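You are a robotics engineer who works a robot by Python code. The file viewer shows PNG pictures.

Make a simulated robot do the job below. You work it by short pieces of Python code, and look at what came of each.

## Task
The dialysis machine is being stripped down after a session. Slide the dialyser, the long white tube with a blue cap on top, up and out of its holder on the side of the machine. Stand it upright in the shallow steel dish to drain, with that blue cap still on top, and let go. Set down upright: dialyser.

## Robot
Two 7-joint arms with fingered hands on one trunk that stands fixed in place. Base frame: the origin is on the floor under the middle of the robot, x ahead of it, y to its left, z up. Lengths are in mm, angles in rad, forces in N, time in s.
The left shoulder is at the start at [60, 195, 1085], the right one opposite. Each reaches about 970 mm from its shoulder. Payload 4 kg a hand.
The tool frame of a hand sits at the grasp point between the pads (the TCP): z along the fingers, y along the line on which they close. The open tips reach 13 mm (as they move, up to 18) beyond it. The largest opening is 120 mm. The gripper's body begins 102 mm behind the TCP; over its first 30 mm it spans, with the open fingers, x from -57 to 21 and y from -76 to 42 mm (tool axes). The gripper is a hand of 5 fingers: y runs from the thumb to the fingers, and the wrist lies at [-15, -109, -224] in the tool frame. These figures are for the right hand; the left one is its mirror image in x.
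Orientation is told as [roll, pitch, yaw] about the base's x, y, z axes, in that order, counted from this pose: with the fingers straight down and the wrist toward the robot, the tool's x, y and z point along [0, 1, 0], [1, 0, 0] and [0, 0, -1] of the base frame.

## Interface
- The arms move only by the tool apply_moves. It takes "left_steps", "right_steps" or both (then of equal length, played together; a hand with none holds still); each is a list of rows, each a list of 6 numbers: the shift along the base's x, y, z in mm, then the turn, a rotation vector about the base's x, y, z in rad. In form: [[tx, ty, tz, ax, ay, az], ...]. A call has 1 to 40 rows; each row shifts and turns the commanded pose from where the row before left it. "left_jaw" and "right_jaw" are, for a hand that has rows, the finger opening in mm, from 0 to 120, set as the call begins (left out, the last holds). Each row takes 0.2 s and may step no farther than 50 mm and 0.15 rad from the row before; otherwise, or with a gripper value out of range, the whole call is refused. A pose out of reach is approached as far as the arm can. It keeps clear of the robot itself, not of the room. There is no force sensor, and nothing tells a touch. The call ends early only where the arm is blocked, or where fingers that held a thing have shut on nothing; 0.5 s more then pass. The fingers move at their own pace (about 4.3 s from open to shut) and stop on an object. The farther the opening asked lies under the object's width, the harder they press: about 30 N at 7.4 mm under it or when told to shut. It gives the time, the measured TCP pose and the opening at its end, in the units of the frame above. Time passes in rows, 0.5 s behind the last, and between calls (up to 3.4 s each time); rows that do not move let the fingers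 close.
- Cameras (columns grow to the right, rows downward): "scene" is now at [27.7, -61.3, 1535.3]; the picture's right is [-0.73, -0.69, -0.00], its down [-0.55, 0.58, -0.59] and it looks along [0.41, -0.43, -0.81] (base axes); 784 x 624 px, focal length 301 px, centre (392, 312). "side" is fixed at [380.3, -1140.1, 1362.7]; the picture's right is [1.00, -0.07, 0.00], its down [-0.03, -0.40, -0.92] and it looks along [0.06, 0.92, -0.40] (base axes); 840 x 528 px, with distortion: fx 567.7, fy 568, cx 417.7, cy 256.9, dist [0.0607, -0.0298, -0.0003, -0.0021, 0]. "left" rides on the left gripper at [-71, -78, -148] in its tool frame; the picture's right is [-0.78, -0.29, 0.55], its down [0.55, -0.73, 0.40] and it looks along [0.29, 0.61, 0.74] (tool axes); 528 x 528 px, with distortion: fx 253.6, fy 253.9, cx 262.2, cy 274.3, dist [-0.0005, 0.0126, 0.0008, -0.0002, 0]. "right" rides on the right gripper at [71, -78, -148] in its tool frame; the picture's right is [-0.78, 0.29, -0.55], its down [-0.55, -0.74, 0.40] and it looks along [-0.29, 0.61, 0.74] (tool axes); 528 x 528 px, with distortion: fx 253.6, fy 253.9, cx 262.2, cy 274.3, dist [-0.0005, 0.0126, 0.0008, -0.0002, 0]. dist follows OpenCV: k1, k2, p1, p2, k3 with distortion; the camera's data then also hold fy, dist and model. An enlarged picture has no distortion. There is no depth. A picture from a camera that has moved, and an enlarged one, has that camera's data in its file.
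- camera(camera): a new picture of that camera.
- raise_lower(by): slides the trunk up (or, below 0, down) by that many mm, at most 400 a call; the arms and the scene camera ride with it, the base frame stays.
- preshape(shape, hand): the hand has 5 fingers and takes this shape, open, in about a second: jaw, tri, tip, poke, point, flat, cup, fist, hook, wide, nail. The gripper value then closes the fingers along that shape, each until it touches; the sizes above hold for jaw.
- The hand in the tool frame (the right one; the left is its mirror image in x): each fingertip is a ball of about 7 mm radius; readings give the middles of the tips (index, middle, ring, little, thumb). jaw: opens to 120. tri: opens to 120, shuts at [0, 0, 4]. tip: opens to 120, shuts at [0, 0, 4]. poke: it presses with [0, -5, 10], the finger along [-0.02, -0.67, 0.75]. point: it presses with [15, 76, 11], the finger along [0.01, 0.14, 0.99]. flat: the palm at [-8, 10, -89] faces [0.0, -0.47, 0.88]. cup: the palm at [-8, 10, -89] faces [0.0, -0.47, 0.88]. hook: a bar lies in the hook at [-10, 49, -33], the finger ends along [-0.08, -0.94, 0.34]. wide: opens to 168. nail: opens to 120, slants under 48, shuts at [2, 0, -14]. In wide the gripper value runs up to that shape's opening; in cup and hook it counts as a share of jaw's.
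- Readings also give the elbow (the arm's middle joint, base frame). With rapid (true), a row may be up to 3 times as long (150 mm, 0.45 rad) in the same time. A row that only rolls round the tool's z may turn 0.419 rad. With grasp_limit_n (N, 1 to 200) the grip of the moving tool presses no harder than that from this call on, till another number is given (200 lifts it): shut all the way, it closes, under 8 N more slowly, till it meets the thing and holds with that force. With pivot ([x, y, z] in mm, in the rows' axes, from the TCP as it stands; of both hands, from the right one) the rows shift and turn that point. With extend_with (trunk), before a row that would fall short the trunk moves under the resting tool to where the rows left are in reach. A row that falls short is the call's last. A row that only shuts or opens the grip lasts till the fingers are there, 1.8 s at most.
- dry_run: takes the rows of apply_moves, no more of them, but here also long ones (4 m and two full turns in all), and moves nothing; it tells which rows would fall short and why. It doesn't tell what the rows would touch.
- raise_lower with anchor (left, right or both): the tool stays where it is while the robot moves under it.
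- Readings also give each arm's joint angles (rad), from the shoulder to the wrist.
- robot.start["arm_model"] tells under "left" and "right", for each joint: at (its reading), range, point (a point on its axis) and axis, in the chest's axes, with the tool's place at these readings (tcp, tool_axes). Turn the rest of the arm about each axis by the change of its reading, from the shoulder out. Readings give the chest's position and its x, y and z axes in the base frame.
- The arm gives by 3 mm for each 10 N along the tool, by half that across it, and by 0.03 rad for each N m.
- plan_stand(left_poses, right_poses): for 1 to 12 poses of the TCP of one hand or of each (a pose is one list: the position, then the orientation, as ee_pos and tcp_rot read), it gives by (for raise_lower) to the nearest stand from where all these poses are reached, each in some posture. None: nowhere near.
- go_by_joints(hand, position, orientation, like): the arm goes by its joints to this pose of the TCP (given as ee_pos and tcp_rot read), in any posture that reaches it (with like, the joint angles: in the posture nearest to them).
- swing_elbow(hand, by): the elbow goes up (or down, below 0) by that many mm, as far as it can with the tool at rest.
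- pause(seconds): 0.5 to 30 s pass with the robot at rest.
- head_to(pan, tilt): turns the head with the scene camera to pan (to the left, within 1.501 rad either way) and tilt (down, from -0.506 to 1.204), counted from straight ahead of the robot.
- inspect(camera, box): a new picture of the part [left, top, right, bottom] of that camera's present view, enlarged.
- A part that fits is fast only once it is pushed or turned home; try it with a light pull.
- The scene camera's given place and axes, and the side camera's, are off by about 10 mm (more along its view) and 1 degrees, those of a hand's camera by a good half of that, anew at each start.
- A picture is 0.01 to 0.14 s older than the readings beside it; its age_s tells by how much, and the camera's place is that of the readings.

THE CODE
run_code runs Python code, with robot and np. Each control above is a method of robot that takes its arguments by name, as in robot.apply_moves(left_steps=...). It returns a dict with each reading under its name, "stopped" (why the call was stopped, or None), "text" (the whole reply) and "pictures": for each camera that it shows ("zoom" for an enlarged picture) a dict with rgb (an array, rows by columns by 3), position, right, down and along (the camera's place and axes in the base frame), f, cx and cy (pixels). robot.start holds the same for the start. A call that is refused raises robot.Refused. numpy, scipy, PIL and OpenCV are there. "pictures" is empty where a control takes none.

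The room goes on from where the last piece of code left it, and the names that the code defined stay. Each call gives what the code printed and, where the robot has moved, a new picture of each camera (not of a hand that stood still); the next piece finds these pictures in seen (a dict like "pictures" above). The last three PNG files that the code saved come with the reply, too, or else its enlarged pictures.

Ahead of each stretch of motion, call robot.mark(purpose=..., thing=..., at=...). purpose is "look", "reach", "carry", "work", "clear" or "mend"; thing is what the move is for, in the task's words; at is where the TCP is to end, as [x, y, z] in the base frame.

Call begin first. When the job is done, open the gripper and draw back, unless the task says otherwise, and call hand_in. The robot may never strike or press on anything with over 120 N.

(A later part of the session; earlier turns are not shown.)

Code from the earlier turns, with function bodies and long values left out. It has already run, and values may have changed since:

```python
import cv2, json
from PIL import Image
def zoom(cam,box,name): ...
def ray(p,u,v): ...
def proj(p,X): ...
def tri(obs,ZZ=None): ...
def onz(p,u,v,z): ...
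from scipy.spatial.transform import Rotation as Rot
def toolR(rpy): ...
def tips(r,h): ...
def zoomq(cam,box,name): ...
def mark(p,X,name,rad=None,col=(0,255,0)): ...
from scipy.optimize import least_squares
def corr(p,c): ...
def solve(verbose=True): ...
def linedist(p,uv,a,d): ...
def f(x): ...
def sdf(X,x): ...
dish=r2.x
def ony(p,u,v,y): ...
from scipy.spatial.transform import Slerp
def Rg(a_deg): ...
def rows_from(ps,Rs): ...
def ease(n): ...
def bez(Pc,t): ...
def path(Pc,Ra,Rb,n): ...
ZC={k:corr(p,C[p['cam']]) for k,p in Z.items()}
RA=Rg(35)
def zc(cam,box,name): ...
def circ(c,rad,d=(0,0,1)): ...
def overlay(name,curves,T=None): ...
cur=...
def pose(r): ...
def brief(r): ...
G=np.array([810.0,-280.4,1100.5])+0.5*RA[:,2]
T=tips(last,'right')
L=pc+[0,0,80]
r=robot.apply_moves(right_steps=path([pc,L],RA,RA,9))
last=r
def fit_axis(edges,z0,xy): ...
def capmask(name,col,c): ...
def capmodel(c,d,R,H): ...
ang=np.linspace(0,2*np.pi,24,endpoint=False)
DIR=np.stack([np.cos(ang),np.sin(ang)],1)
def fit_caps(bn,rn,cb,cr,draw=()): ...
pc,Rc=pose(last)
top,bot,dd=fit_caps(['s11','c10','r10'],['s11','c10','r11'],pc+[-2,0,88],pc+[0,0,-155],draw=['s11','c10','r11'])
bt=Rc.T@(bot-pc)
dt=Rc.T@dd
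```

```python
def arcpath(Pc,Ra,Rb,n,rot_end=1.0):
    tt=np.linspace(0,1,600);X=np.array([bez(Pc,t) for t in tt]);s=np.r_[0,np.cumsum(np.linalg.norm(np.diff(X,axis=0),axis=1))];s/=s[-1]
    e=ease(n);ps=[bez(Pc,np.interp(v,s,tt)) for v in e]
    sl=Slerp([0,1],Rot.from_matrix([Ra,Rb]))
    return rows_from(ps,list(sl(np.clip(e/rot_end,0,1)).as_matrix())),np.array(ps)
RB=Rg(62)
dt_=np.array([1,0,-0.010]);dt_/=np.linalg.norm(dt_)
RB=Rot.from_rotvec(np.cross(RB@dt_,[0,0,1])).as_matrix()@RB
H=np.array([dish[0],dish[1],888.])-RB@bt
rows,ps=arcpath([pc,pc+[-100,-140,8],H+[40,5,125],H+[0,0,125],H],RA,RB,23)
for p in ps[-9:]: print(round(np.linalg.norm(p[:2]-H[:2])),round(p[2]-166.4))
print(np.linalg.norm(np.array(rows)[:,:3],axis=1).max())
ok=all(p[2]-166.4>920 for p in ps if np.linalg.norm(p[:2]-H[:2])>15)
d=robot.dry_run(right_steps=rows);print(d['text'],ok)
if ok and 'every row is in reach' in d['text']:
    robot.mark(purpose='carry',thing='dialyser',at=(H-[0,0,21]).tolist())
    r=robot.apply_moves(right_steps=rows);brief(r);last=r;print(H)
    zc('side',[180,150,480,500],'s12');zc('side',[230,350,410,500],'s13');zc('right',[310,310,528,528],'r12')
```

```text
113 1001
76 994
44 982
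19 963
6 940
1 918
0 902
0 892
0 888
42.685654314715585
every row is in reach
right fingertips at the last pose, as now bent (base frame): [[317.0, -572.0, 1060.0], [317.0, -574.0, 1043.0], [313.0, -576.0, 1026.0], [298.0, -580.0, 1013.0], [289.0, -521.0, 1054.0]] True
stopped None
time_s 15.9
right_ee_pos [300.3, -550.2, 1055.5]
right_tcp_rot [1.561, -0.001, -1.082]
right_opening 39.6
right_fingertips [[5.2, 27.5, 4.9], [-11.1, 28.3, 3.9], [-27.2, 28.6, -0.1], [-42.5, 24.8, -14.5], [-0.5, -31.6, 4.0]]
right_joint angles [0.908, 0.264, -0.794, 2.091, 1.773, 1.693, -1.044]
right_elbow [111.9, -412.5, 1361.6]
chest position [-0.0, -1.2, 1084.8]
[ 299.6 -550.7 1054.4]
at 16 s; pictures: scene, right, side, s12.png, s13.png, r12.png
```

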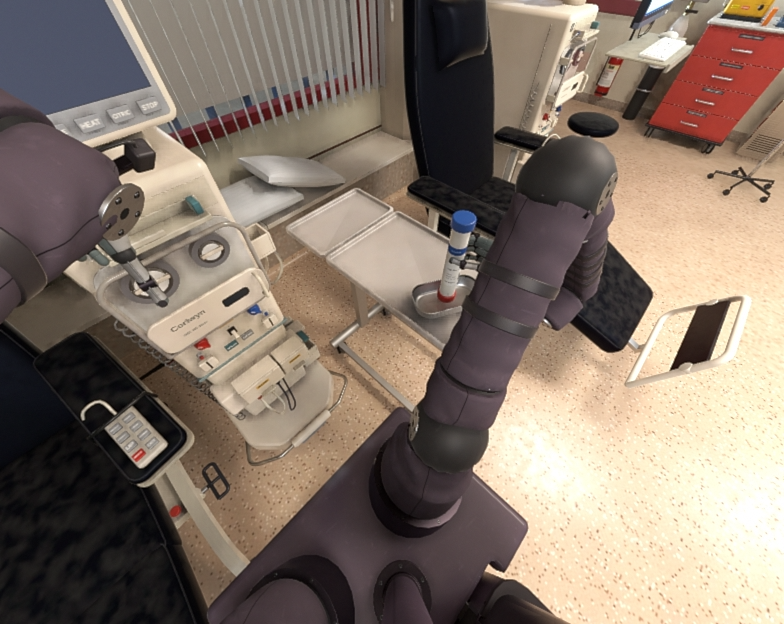

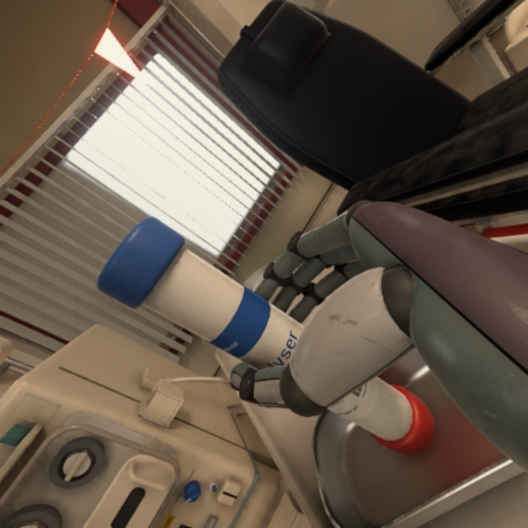

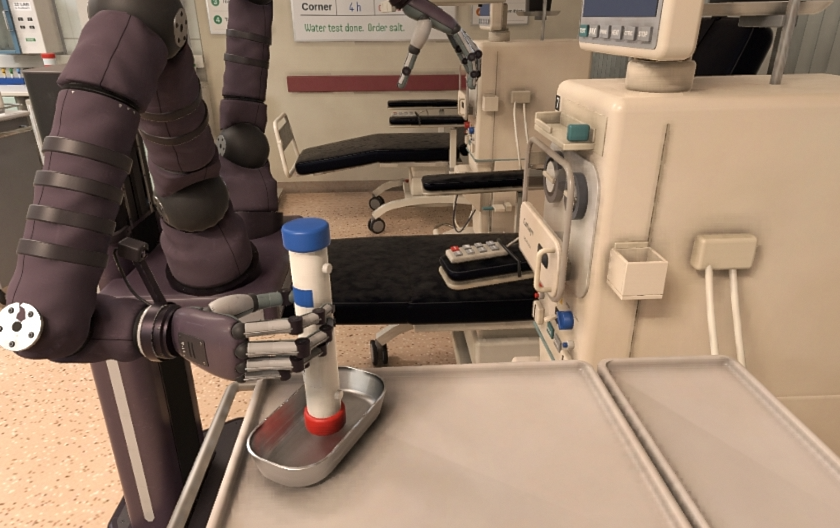

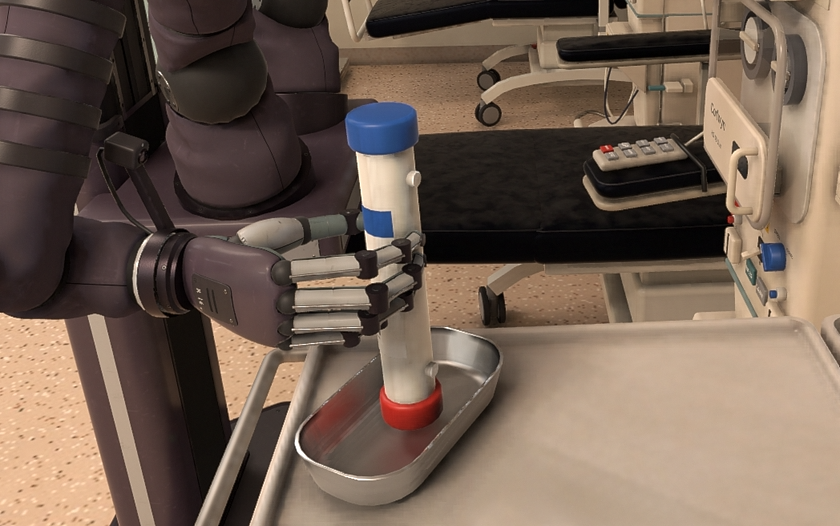

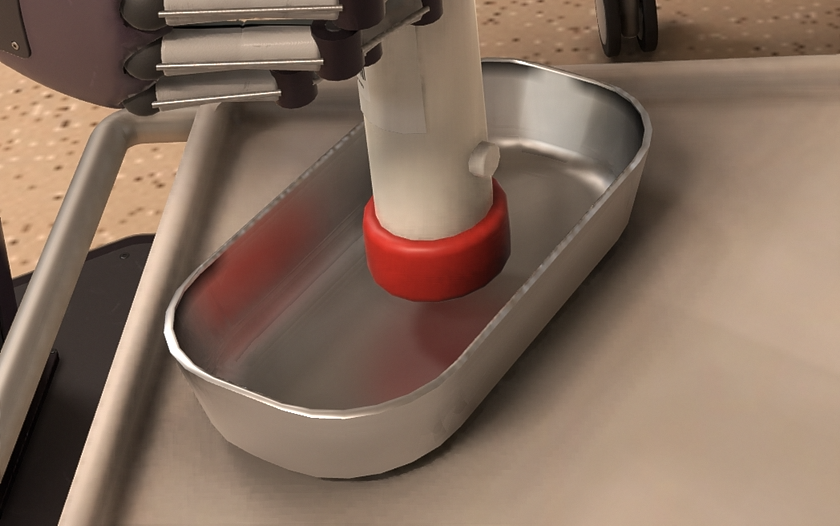

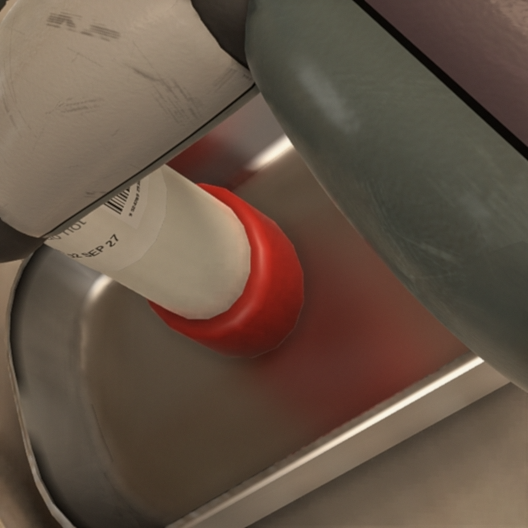

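```python
zc('scene',[395,200,525,330],'c11');zc('right',[60,130,400,470],'r13')
def capmask(name,col,c):
    p=ZC[name];hsv=cv2.cvtColor(p['rgb'],cv2.COLOR_RGB2HSV).astype(int)
    m=((hsv[...,0]>98)&(hsv[...,0]<125)&(hsv[...,1]>60)&(hsv[...,2]>45)) if col=='b' else (((hsv[...,0]<7)|(hsv[...,0]>175))&(hsv[...,1]>175))
    n,lab,st,ce=cv2.connectedComponentsWithStats(m.astype(np.uint8))
    q=proj(p,c)[0];k=min([i for i in range(1,n) if st[i,4]>150],key=lambda i:np.linalg.norm(ce[i]-q))
    return cv2.convexHull(np.argwhere(lab==k)[:,::-1].astype(np.float32)).reshape(-1,2)
pc,Rc=pose(last)
print('expected bottom',pc+Rc@bt)
fit_caps(['s12','c11'],['s13','c11'],pc+[0,0,88],pc+[0,0,-155])
top,bot,dd=fit_caps(['s12','c11','r13'],['s13','c11','r12'],pc+[0,0,88],pc+[0,0,-155],draw=['c11'])
# plane sweep on the tray's faint stains
zc('side',[380,360,680,528],'s14');zc('scene',[325,205,455,310],'c12')
def ortho(p,z,xr=(420,640),yr=(-660,-470)):
    xs,ys=np.meshgrid(np.arange(*xr,1.),np.arange(*yr,1.));q=proj(p,np.stack([xs.ravel(),ys.ravel(),np.full(xs.size,z)],1)).astype(np.float32)
    g=cv2.GaussianBlur(p['rgb'].astype(np.float32).mean(2),(0,0),1)
    o=cv2.remap(g,q[:,0].reshape(xs.shape),q[:,1].reshape(xs.shape),cv2.INTER_LINEAR,borderMode=cv2.BORDER_REPLICATE)
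    return np.clip((cv2.GaussianBlur(o,(0,0),2)-cv2.GaussianBlur(o,(0,0),8))[12:-12,12:-12],-2,2)
for a,b in (('s14','c12'),('s14','c6'),('s14','r6')):
    sc=[(z,round(float(np.corrcoef(ortho(ZC[a],z).ravel(),ortho(ZC[b],z).ravel())[0,1]),2)) for z in range(854,882,2)];print(a,b,sc)
Image.fromarray(np.clip(np.hstack([ortho(ZC[a],865) for a in('s14','c12','r6')])*60+128,0,255).astype(np.uint8)).save('ortho.png')
overlay('s13',[circ(bot,23)])
```

```text
expected bottom [ 299.4 -548.   889.1]
top [ 295.7 -549.  1156. ] bottom [ 301.5 -550.   885.4] R,H [24.1 25.3] len 270.7 lean deg [-1.22, 0.21] med res 0.6
top [ 297.8 -550.7 1153.3] bottom [ 301.3 -551.8  886.2] R,H [25.1 23.5] len 267.1 lean deg [-0.74, 0.25] med res 0.94
s14 c12 [(854, 0.07), (856, 0.05), (858, 0.03), (860, 0.06), (862, 0.17), (864, 0.35), (866, 0.47), (868, 0.4), (870, 0.24), (872, 0.15), (874, 0.12), (876, 0.07), (878, -0.01), (880, -0.09)]
s14 c6 [(854, 0.06), (856, 0.05), (858, 0.06), (860, 0.07), (862, 0.06), (864, 0.07), (866, 0.14), (868, 0.19), (870, 0.19), (872, 0.16), (874, 0.1), (876, 0.04), (878, -0.01), (880, -0.02)]
s14 r6 [(854, 0.06), (856, 0.03), (858, 0.04), (860, 0.1), (862, 0.23), (864, 0.35), (866, 0.39), (868, 0.32), (870, 0.18), (872, 0.06), (874, -0.01), (876, -0.04), (878, -0.06), (880, -0.08)]
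at 16 s; pictures: c12.png, ortho.png, s13.png
```

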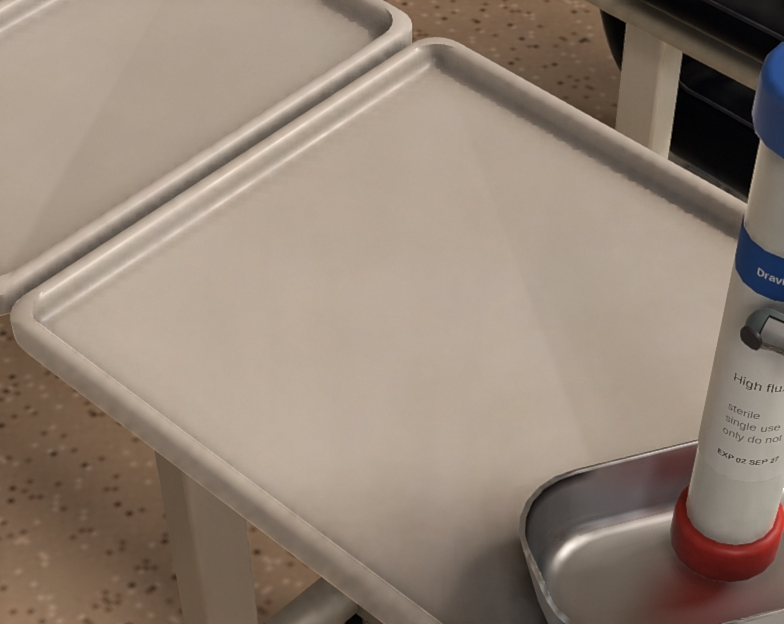

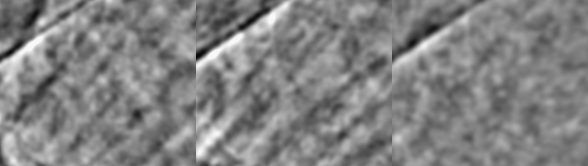

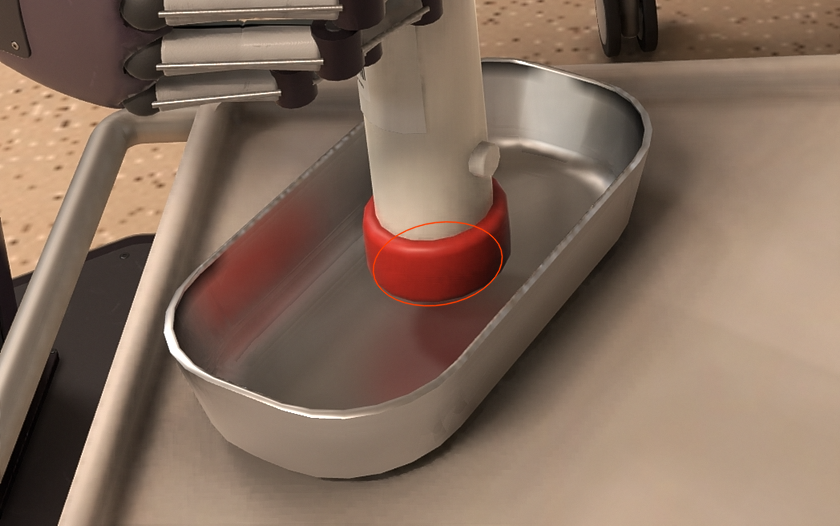

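```python
hover=last
E=pc+[0,0.5,-21]
Rn=Rot.from_rotvec([0.002,0.011,0]).as_matrix()@Rc
robot.mark(purpose='carry',thing='dialyser',at=E.tolist())
r=robot.apply_moves(right_steps=path([pc,E],Rc,Rn,7));brief(r);last=r;print(E)
zc('side',[180,150,480,500],'s15');zc('scene',[395,200,525,330],'c13');zc('right',[60,130,400,470],'r15');zc('right',[310,310,528,528],'r14');zc('side',[230,350,410,500],'s16')
pc,Rc=pose(last)
fit_caps(['s15','c13'],['s16','c13'],pc+[0,0,88],pc+[0,0,-155])
fit_caps(['s15','c13','r15'],['s16','c13','r14'],pc+[0,0,88],pc+[0,0,-155])
def shift(a,b,box):
    A=ZC[a]['rgb'][box[1]:box[3],box[0]:box[2]];m=cv2.matchTemplate(ZC[b]['rgb'],A,cv2.TM_CCOEFF_NORMED);_,v,_,l=cv2.minMaxLoc(m);return l[0]-box[0],l[1]-box[1],round(v,2)
print('cap px',shift('s12','s15',(350,105,415,175)),'for 21mm',proj(ZC['s12'],top-[0,0,46])-proj(ZC['s12'],top-[0,0,25]))
print('fingers px',shift('s12','s15',(300,255,400,330)),'for 21mm',proj(ZC['s12'],[285,-585,1019.])-proj(ZC['s12'],[285,-585,1040.]))
print('red px',shift('s13','s16',(375,200,500,295)),'for 21mm',proj(ZC['s13'],bot+[0,-22,-6])-proj(ZC['s13'],bot+[0,-22,15]))
print('in hand',shift('r13','r15',(240,300,290,345)),shift('r12','r14',(170,230,290,340)))
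```

```text
stopped None
time_s 17.5
right_ee_pos [300.3, -550.7, 1037.8]
right_tcp_rot [1.554, 0.0, -1.08]
right_opening 39.2
right_fingertips [[7.8, 26.7, 5.9], [-11.6, 28.2, 5.0], [-27.2, 28.6, -0.1], [-42.5, 24.8, -14.5], [1.2, -31.7, 3.9]]
right_joint angles [0.925, 0.326, -0.782, 2.079, 1.798, 1.721, -1.079]
right_elbow [122.4, -424.9, 1349.9]
chest position [1.2, -1.5, 1085.6]
[ 300.3 -549.7 1034.5]
top [ 299.2 -549.2 1140. ] bottom [ 301.9 -548.2  866.9] R,H [24.6 25.4] len 273.1 lean deg [-0.56, -0.22] med res 0.96
top [ 301.7 -551.8 1138.3] bottom [ 301.3 -551.8  869.1] R,H [25.2 24. ] len 269.2 lean deg [0.08, -0.01] med res 1.1
cap px (6, 21, 0.98) for 21mm [[ 2.1 26.1]]
fingers px (5, 21, 0.95) for 21mm [[ 2.3 24.4]]
red px (2, 35, 0.97) for 21mm [[ 3.9 48.1]]
in hand (-5, -3, 0.98) (-2, 4, 0.98)
at 18 s; pictures: scene, right, side, r15.png, r14.png, s16.png
```

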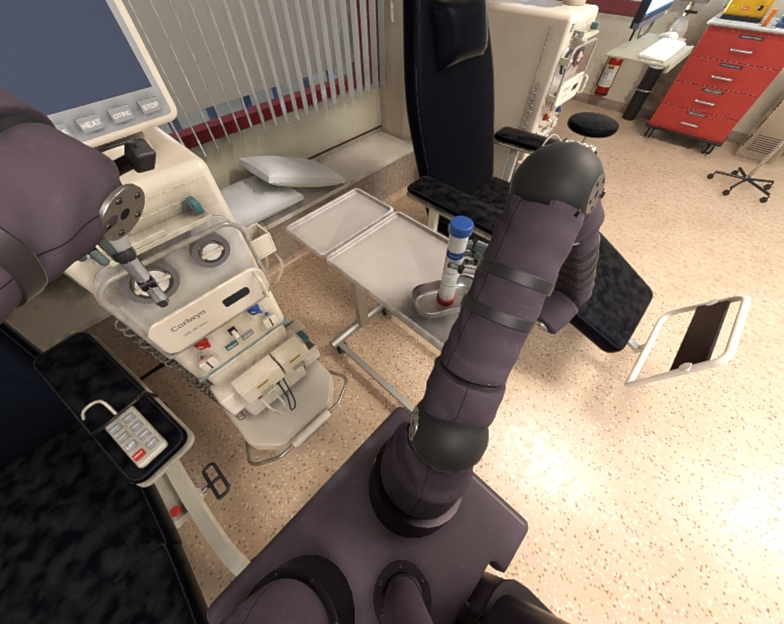

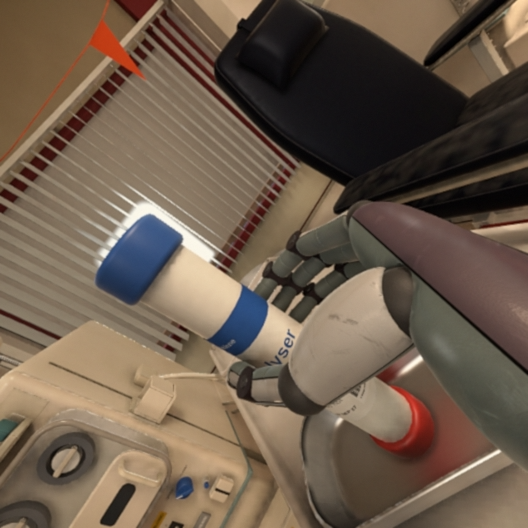

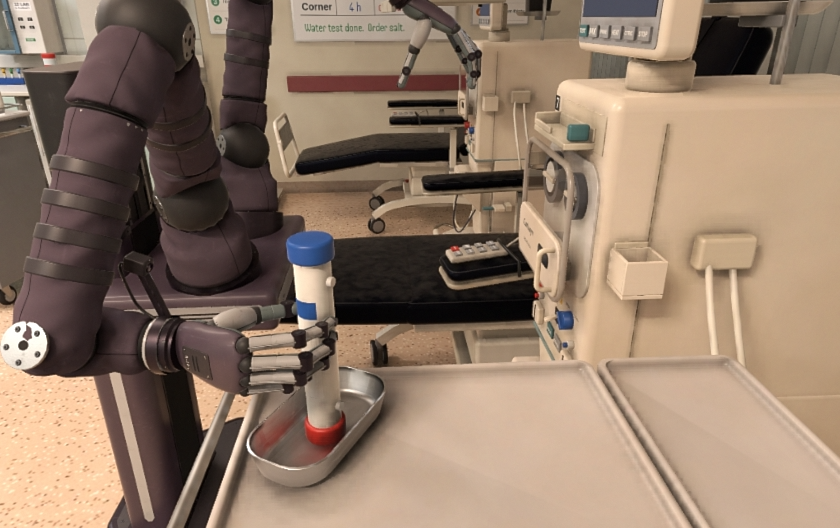

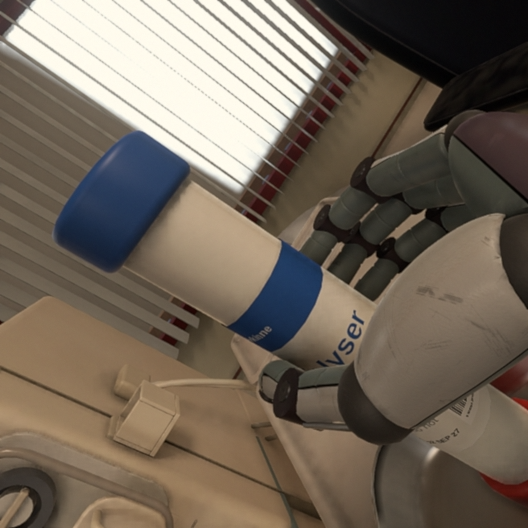

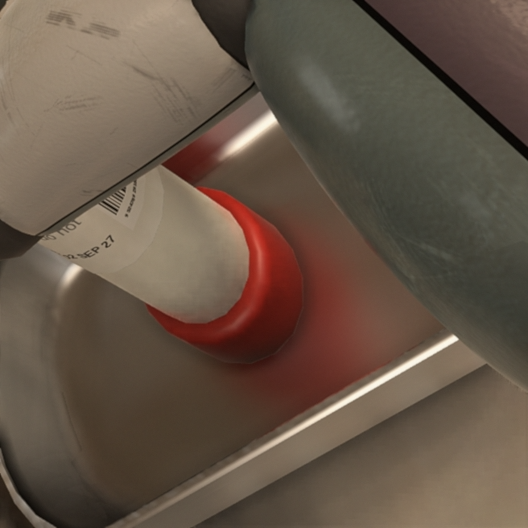

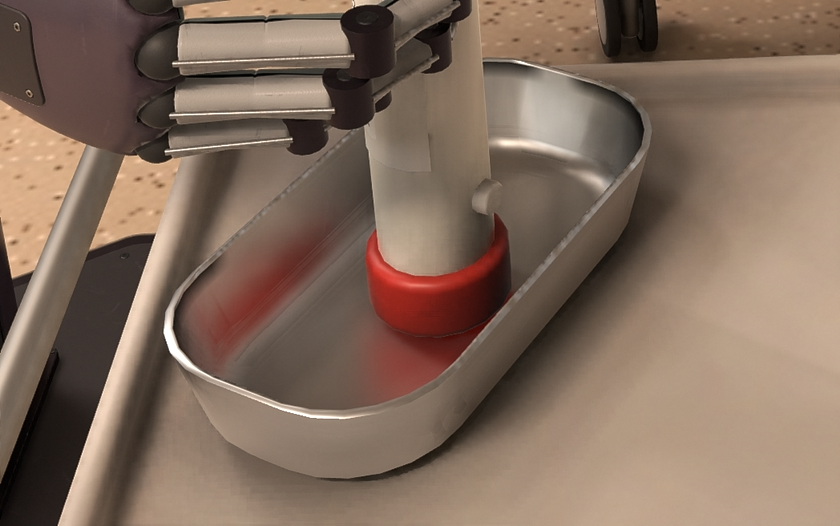

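```python
back=-Rc[:,2]*[1,1,0];back/=np.linalg.norm(back)
F=pc+125*back+[0,0,45]
robot.mark(purpose='clear',thing='dialyser',at=F.tolist())
r=robot.apply_moves(right_steps=[[0]*6],right_jaw=85);brief(r);last=r
zc('side',[180,150,480,500],'s17');zc('scene',[395,200,525,330],'c14')
print('cap px',shift('s15','s17',(356,126,421,196)),'red px',shift('s15','s17',(385,400,440,445)))
```

```text
stopped None
time_s 18.7
right_ee_pos [300.1, -550.6, 1032.8]
right_tcp_rot [1.549, 0.01, -1.08]
right_opening 85.8
right_fingertips [[5.8, 50.4, 4.9], [-10.8, 48.6, 4.9], [-26.3, 50.3, -0.5], [-41.9, 53.1, -15.0], [0.0, -50.6, 3.8]]
right_joint angles [0.927, 0.33, -0.784, 2.08, 1.794, 1.717, -1.08]
right_elbow [122.8, -427.3, 1343.9]
chest position [1.0, -0.2, 1086.4]
cap px (0, 0, 0.99) red px (0, 0, 0.99)
at 19 s; pictures: scene, right, side, s17.png, c14.png
```

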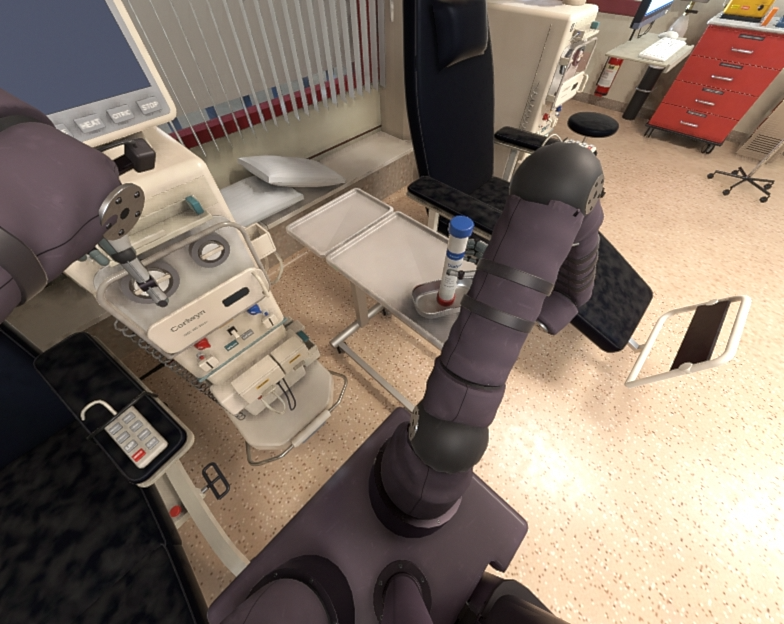

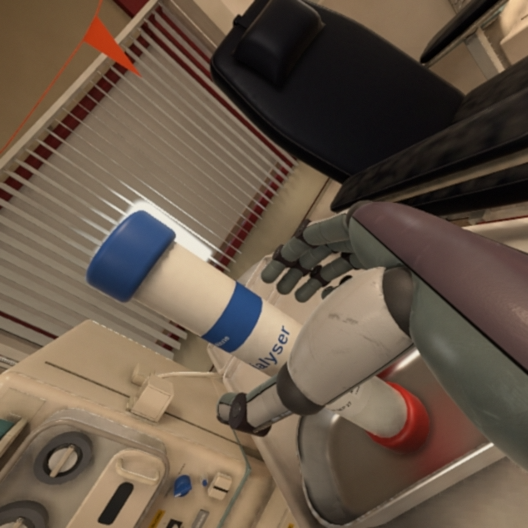

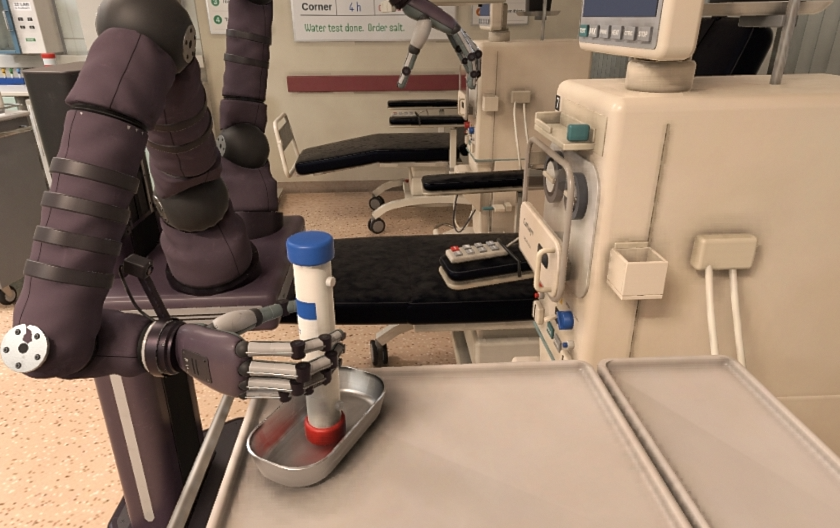

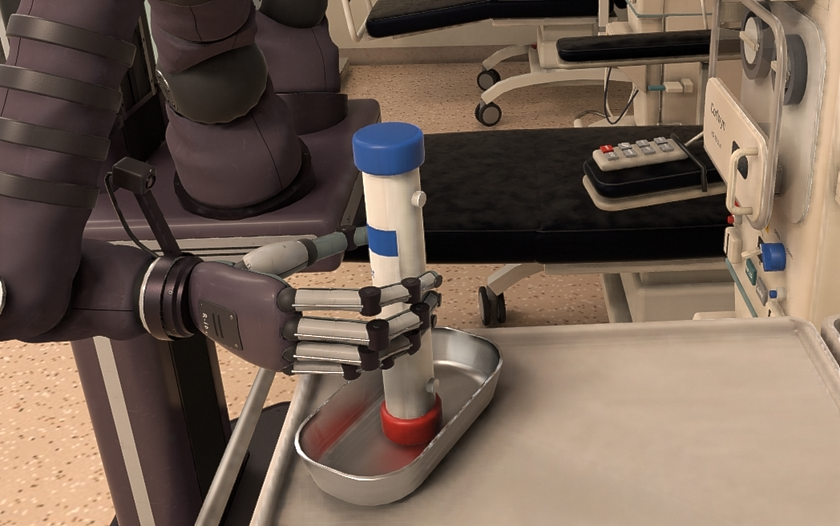

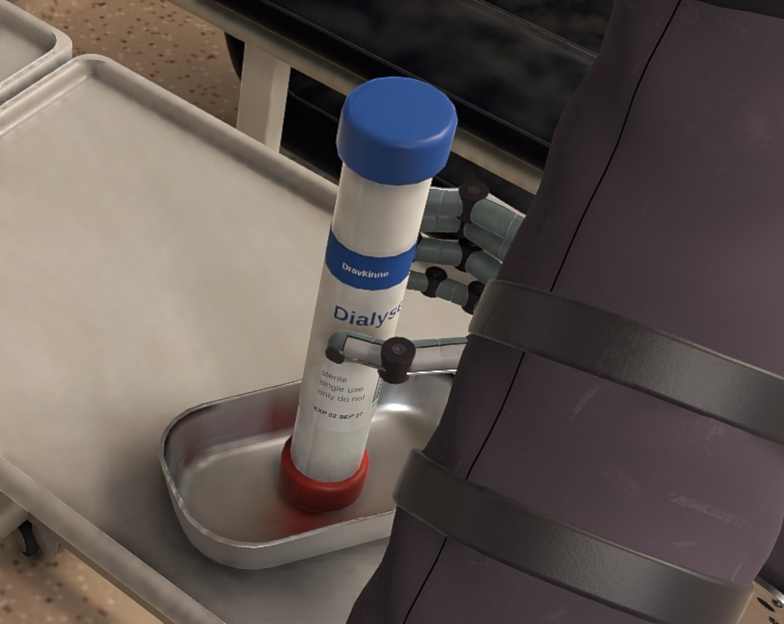

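```python
pc,Rc=pose(last)
F=pc+150*back+[0,0,55]
rows,ps=arcpath([pc,pc+90*back,F],Rc,Rc,10)
d=robot.dry_run(right_steps=rows);print(d['text'])
if 'every row is in reach' in d['text']:
    robot.mark(purpose='clear',thing='dialyser',at=F.tolist())
    r=robot.apply_moves(right_steps=rows,right_jaw=120);brief(r);last=r
    zc('side',[180,150,480,500],'s18');zc('scene',[395,200,525,330],'c15');zc('side',[230,350,410,500],'s19')
    print('cap px',shift('s15','s18',(356,126,421,196)),'red px',shift('s15','s18',(385,400,440,445)),'dish px',shift('s2','s19',(160,370,400,480)))
```

```text
every row is in reach
right fingertips at the last pose, as now bent (base frame): [[196.0, -663.0, 1094.0], [195.0, -662.0, 1077.0], [191.0, -665.0, 1061.0], [179.0, -675.0, 1046.0], [148.0, -574.0, 1089.0]]
stopped None
time_s 21.6
right_ee_pos [166.6, -619.8, 1088.1]
right_tcp_rot [1.549, 0.01, -1.08]
right_opening 120.0
right_fingertips [[6.5, 66.5, 5.6], [-11.0, 67.7, 5.0], [-27.0, 68.5, 0.2], [-42.3, 68.5, -18.8], [0.0, -66.5, 1.3]]
right_joint angles [1.337, 0.328, -0.679, 1.773, 1.662, 1.913, -0.82]
right_elbow [68.3, -440.1, 1339.6]
chest position [0.6, -0.3, 1085.9]
cap px (0, 0, 0.99) red px (0, 0, 0.98) dish px (0, 0, 0.99)
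at 22 s; pictures: scene, right, side, s18.png, c15.png, s19.png
```

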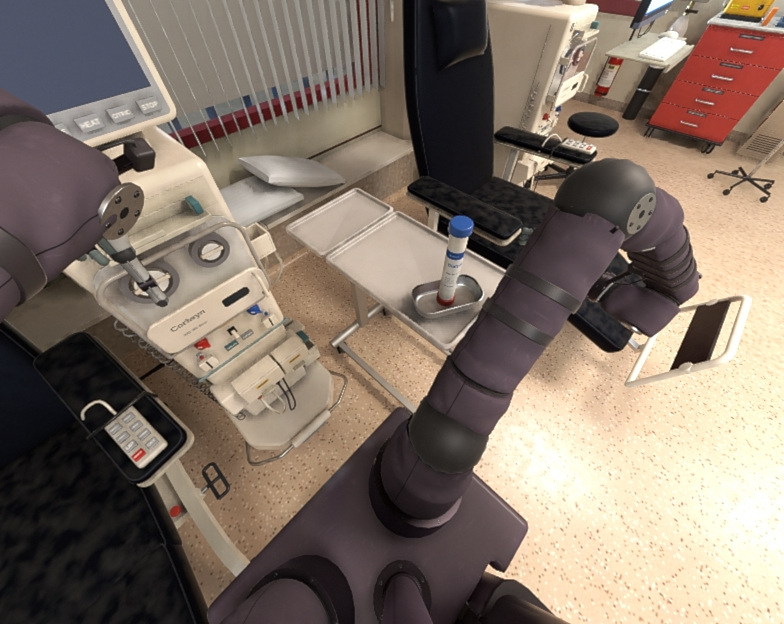

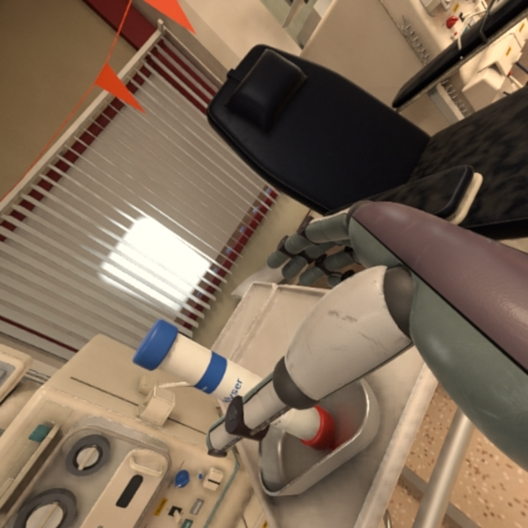

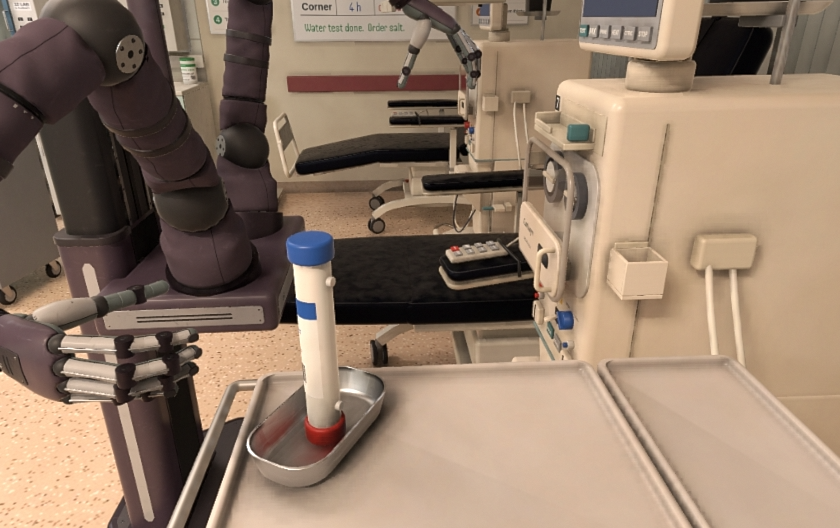

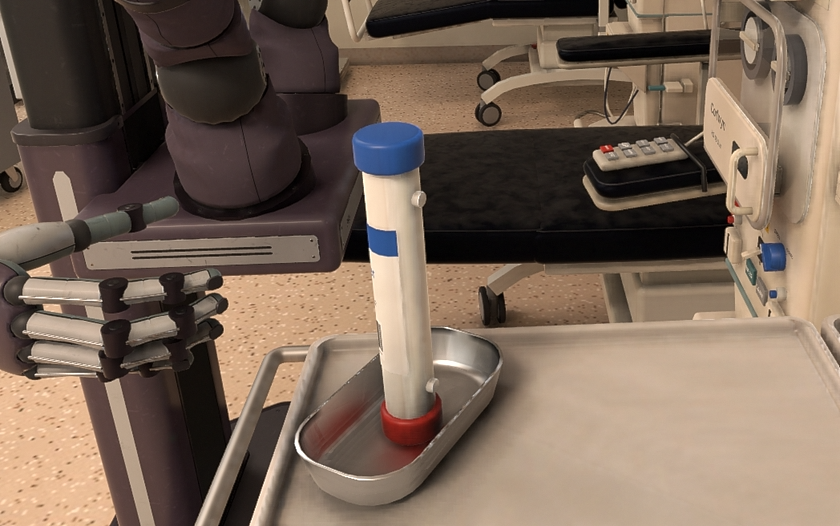

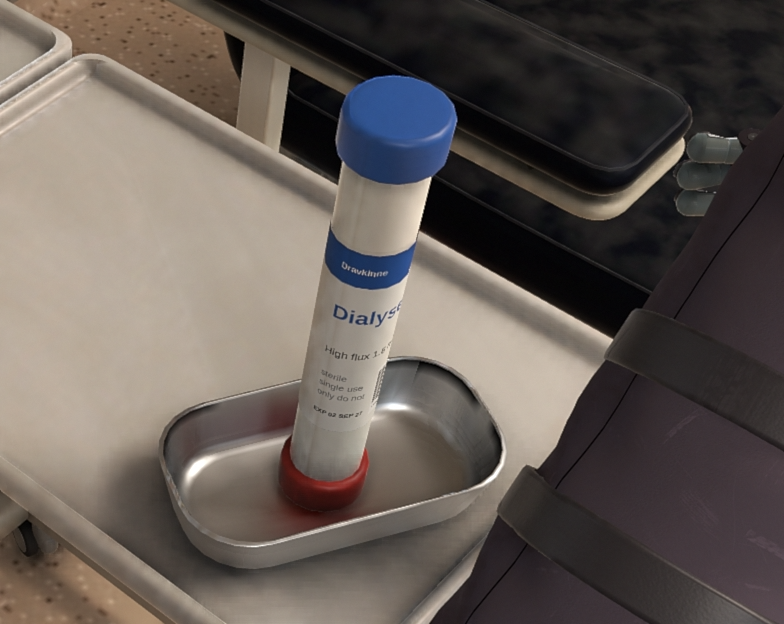

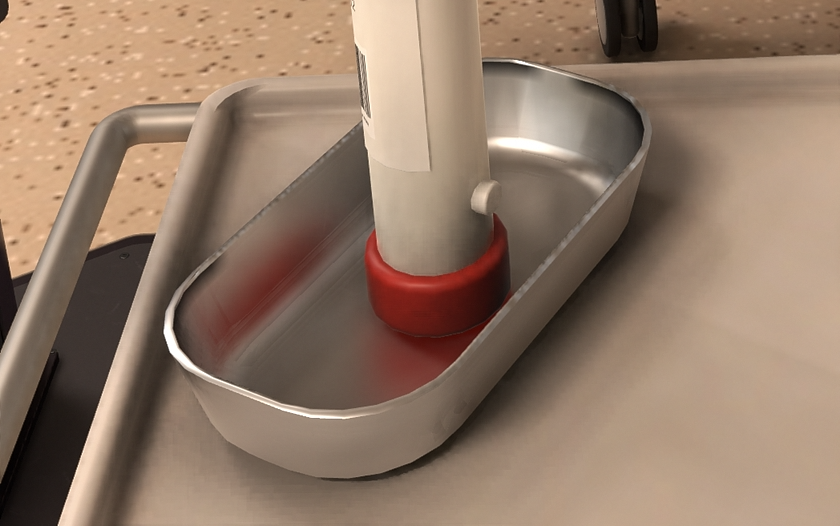

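Request:
hand_in()

```text
Handed in.
```

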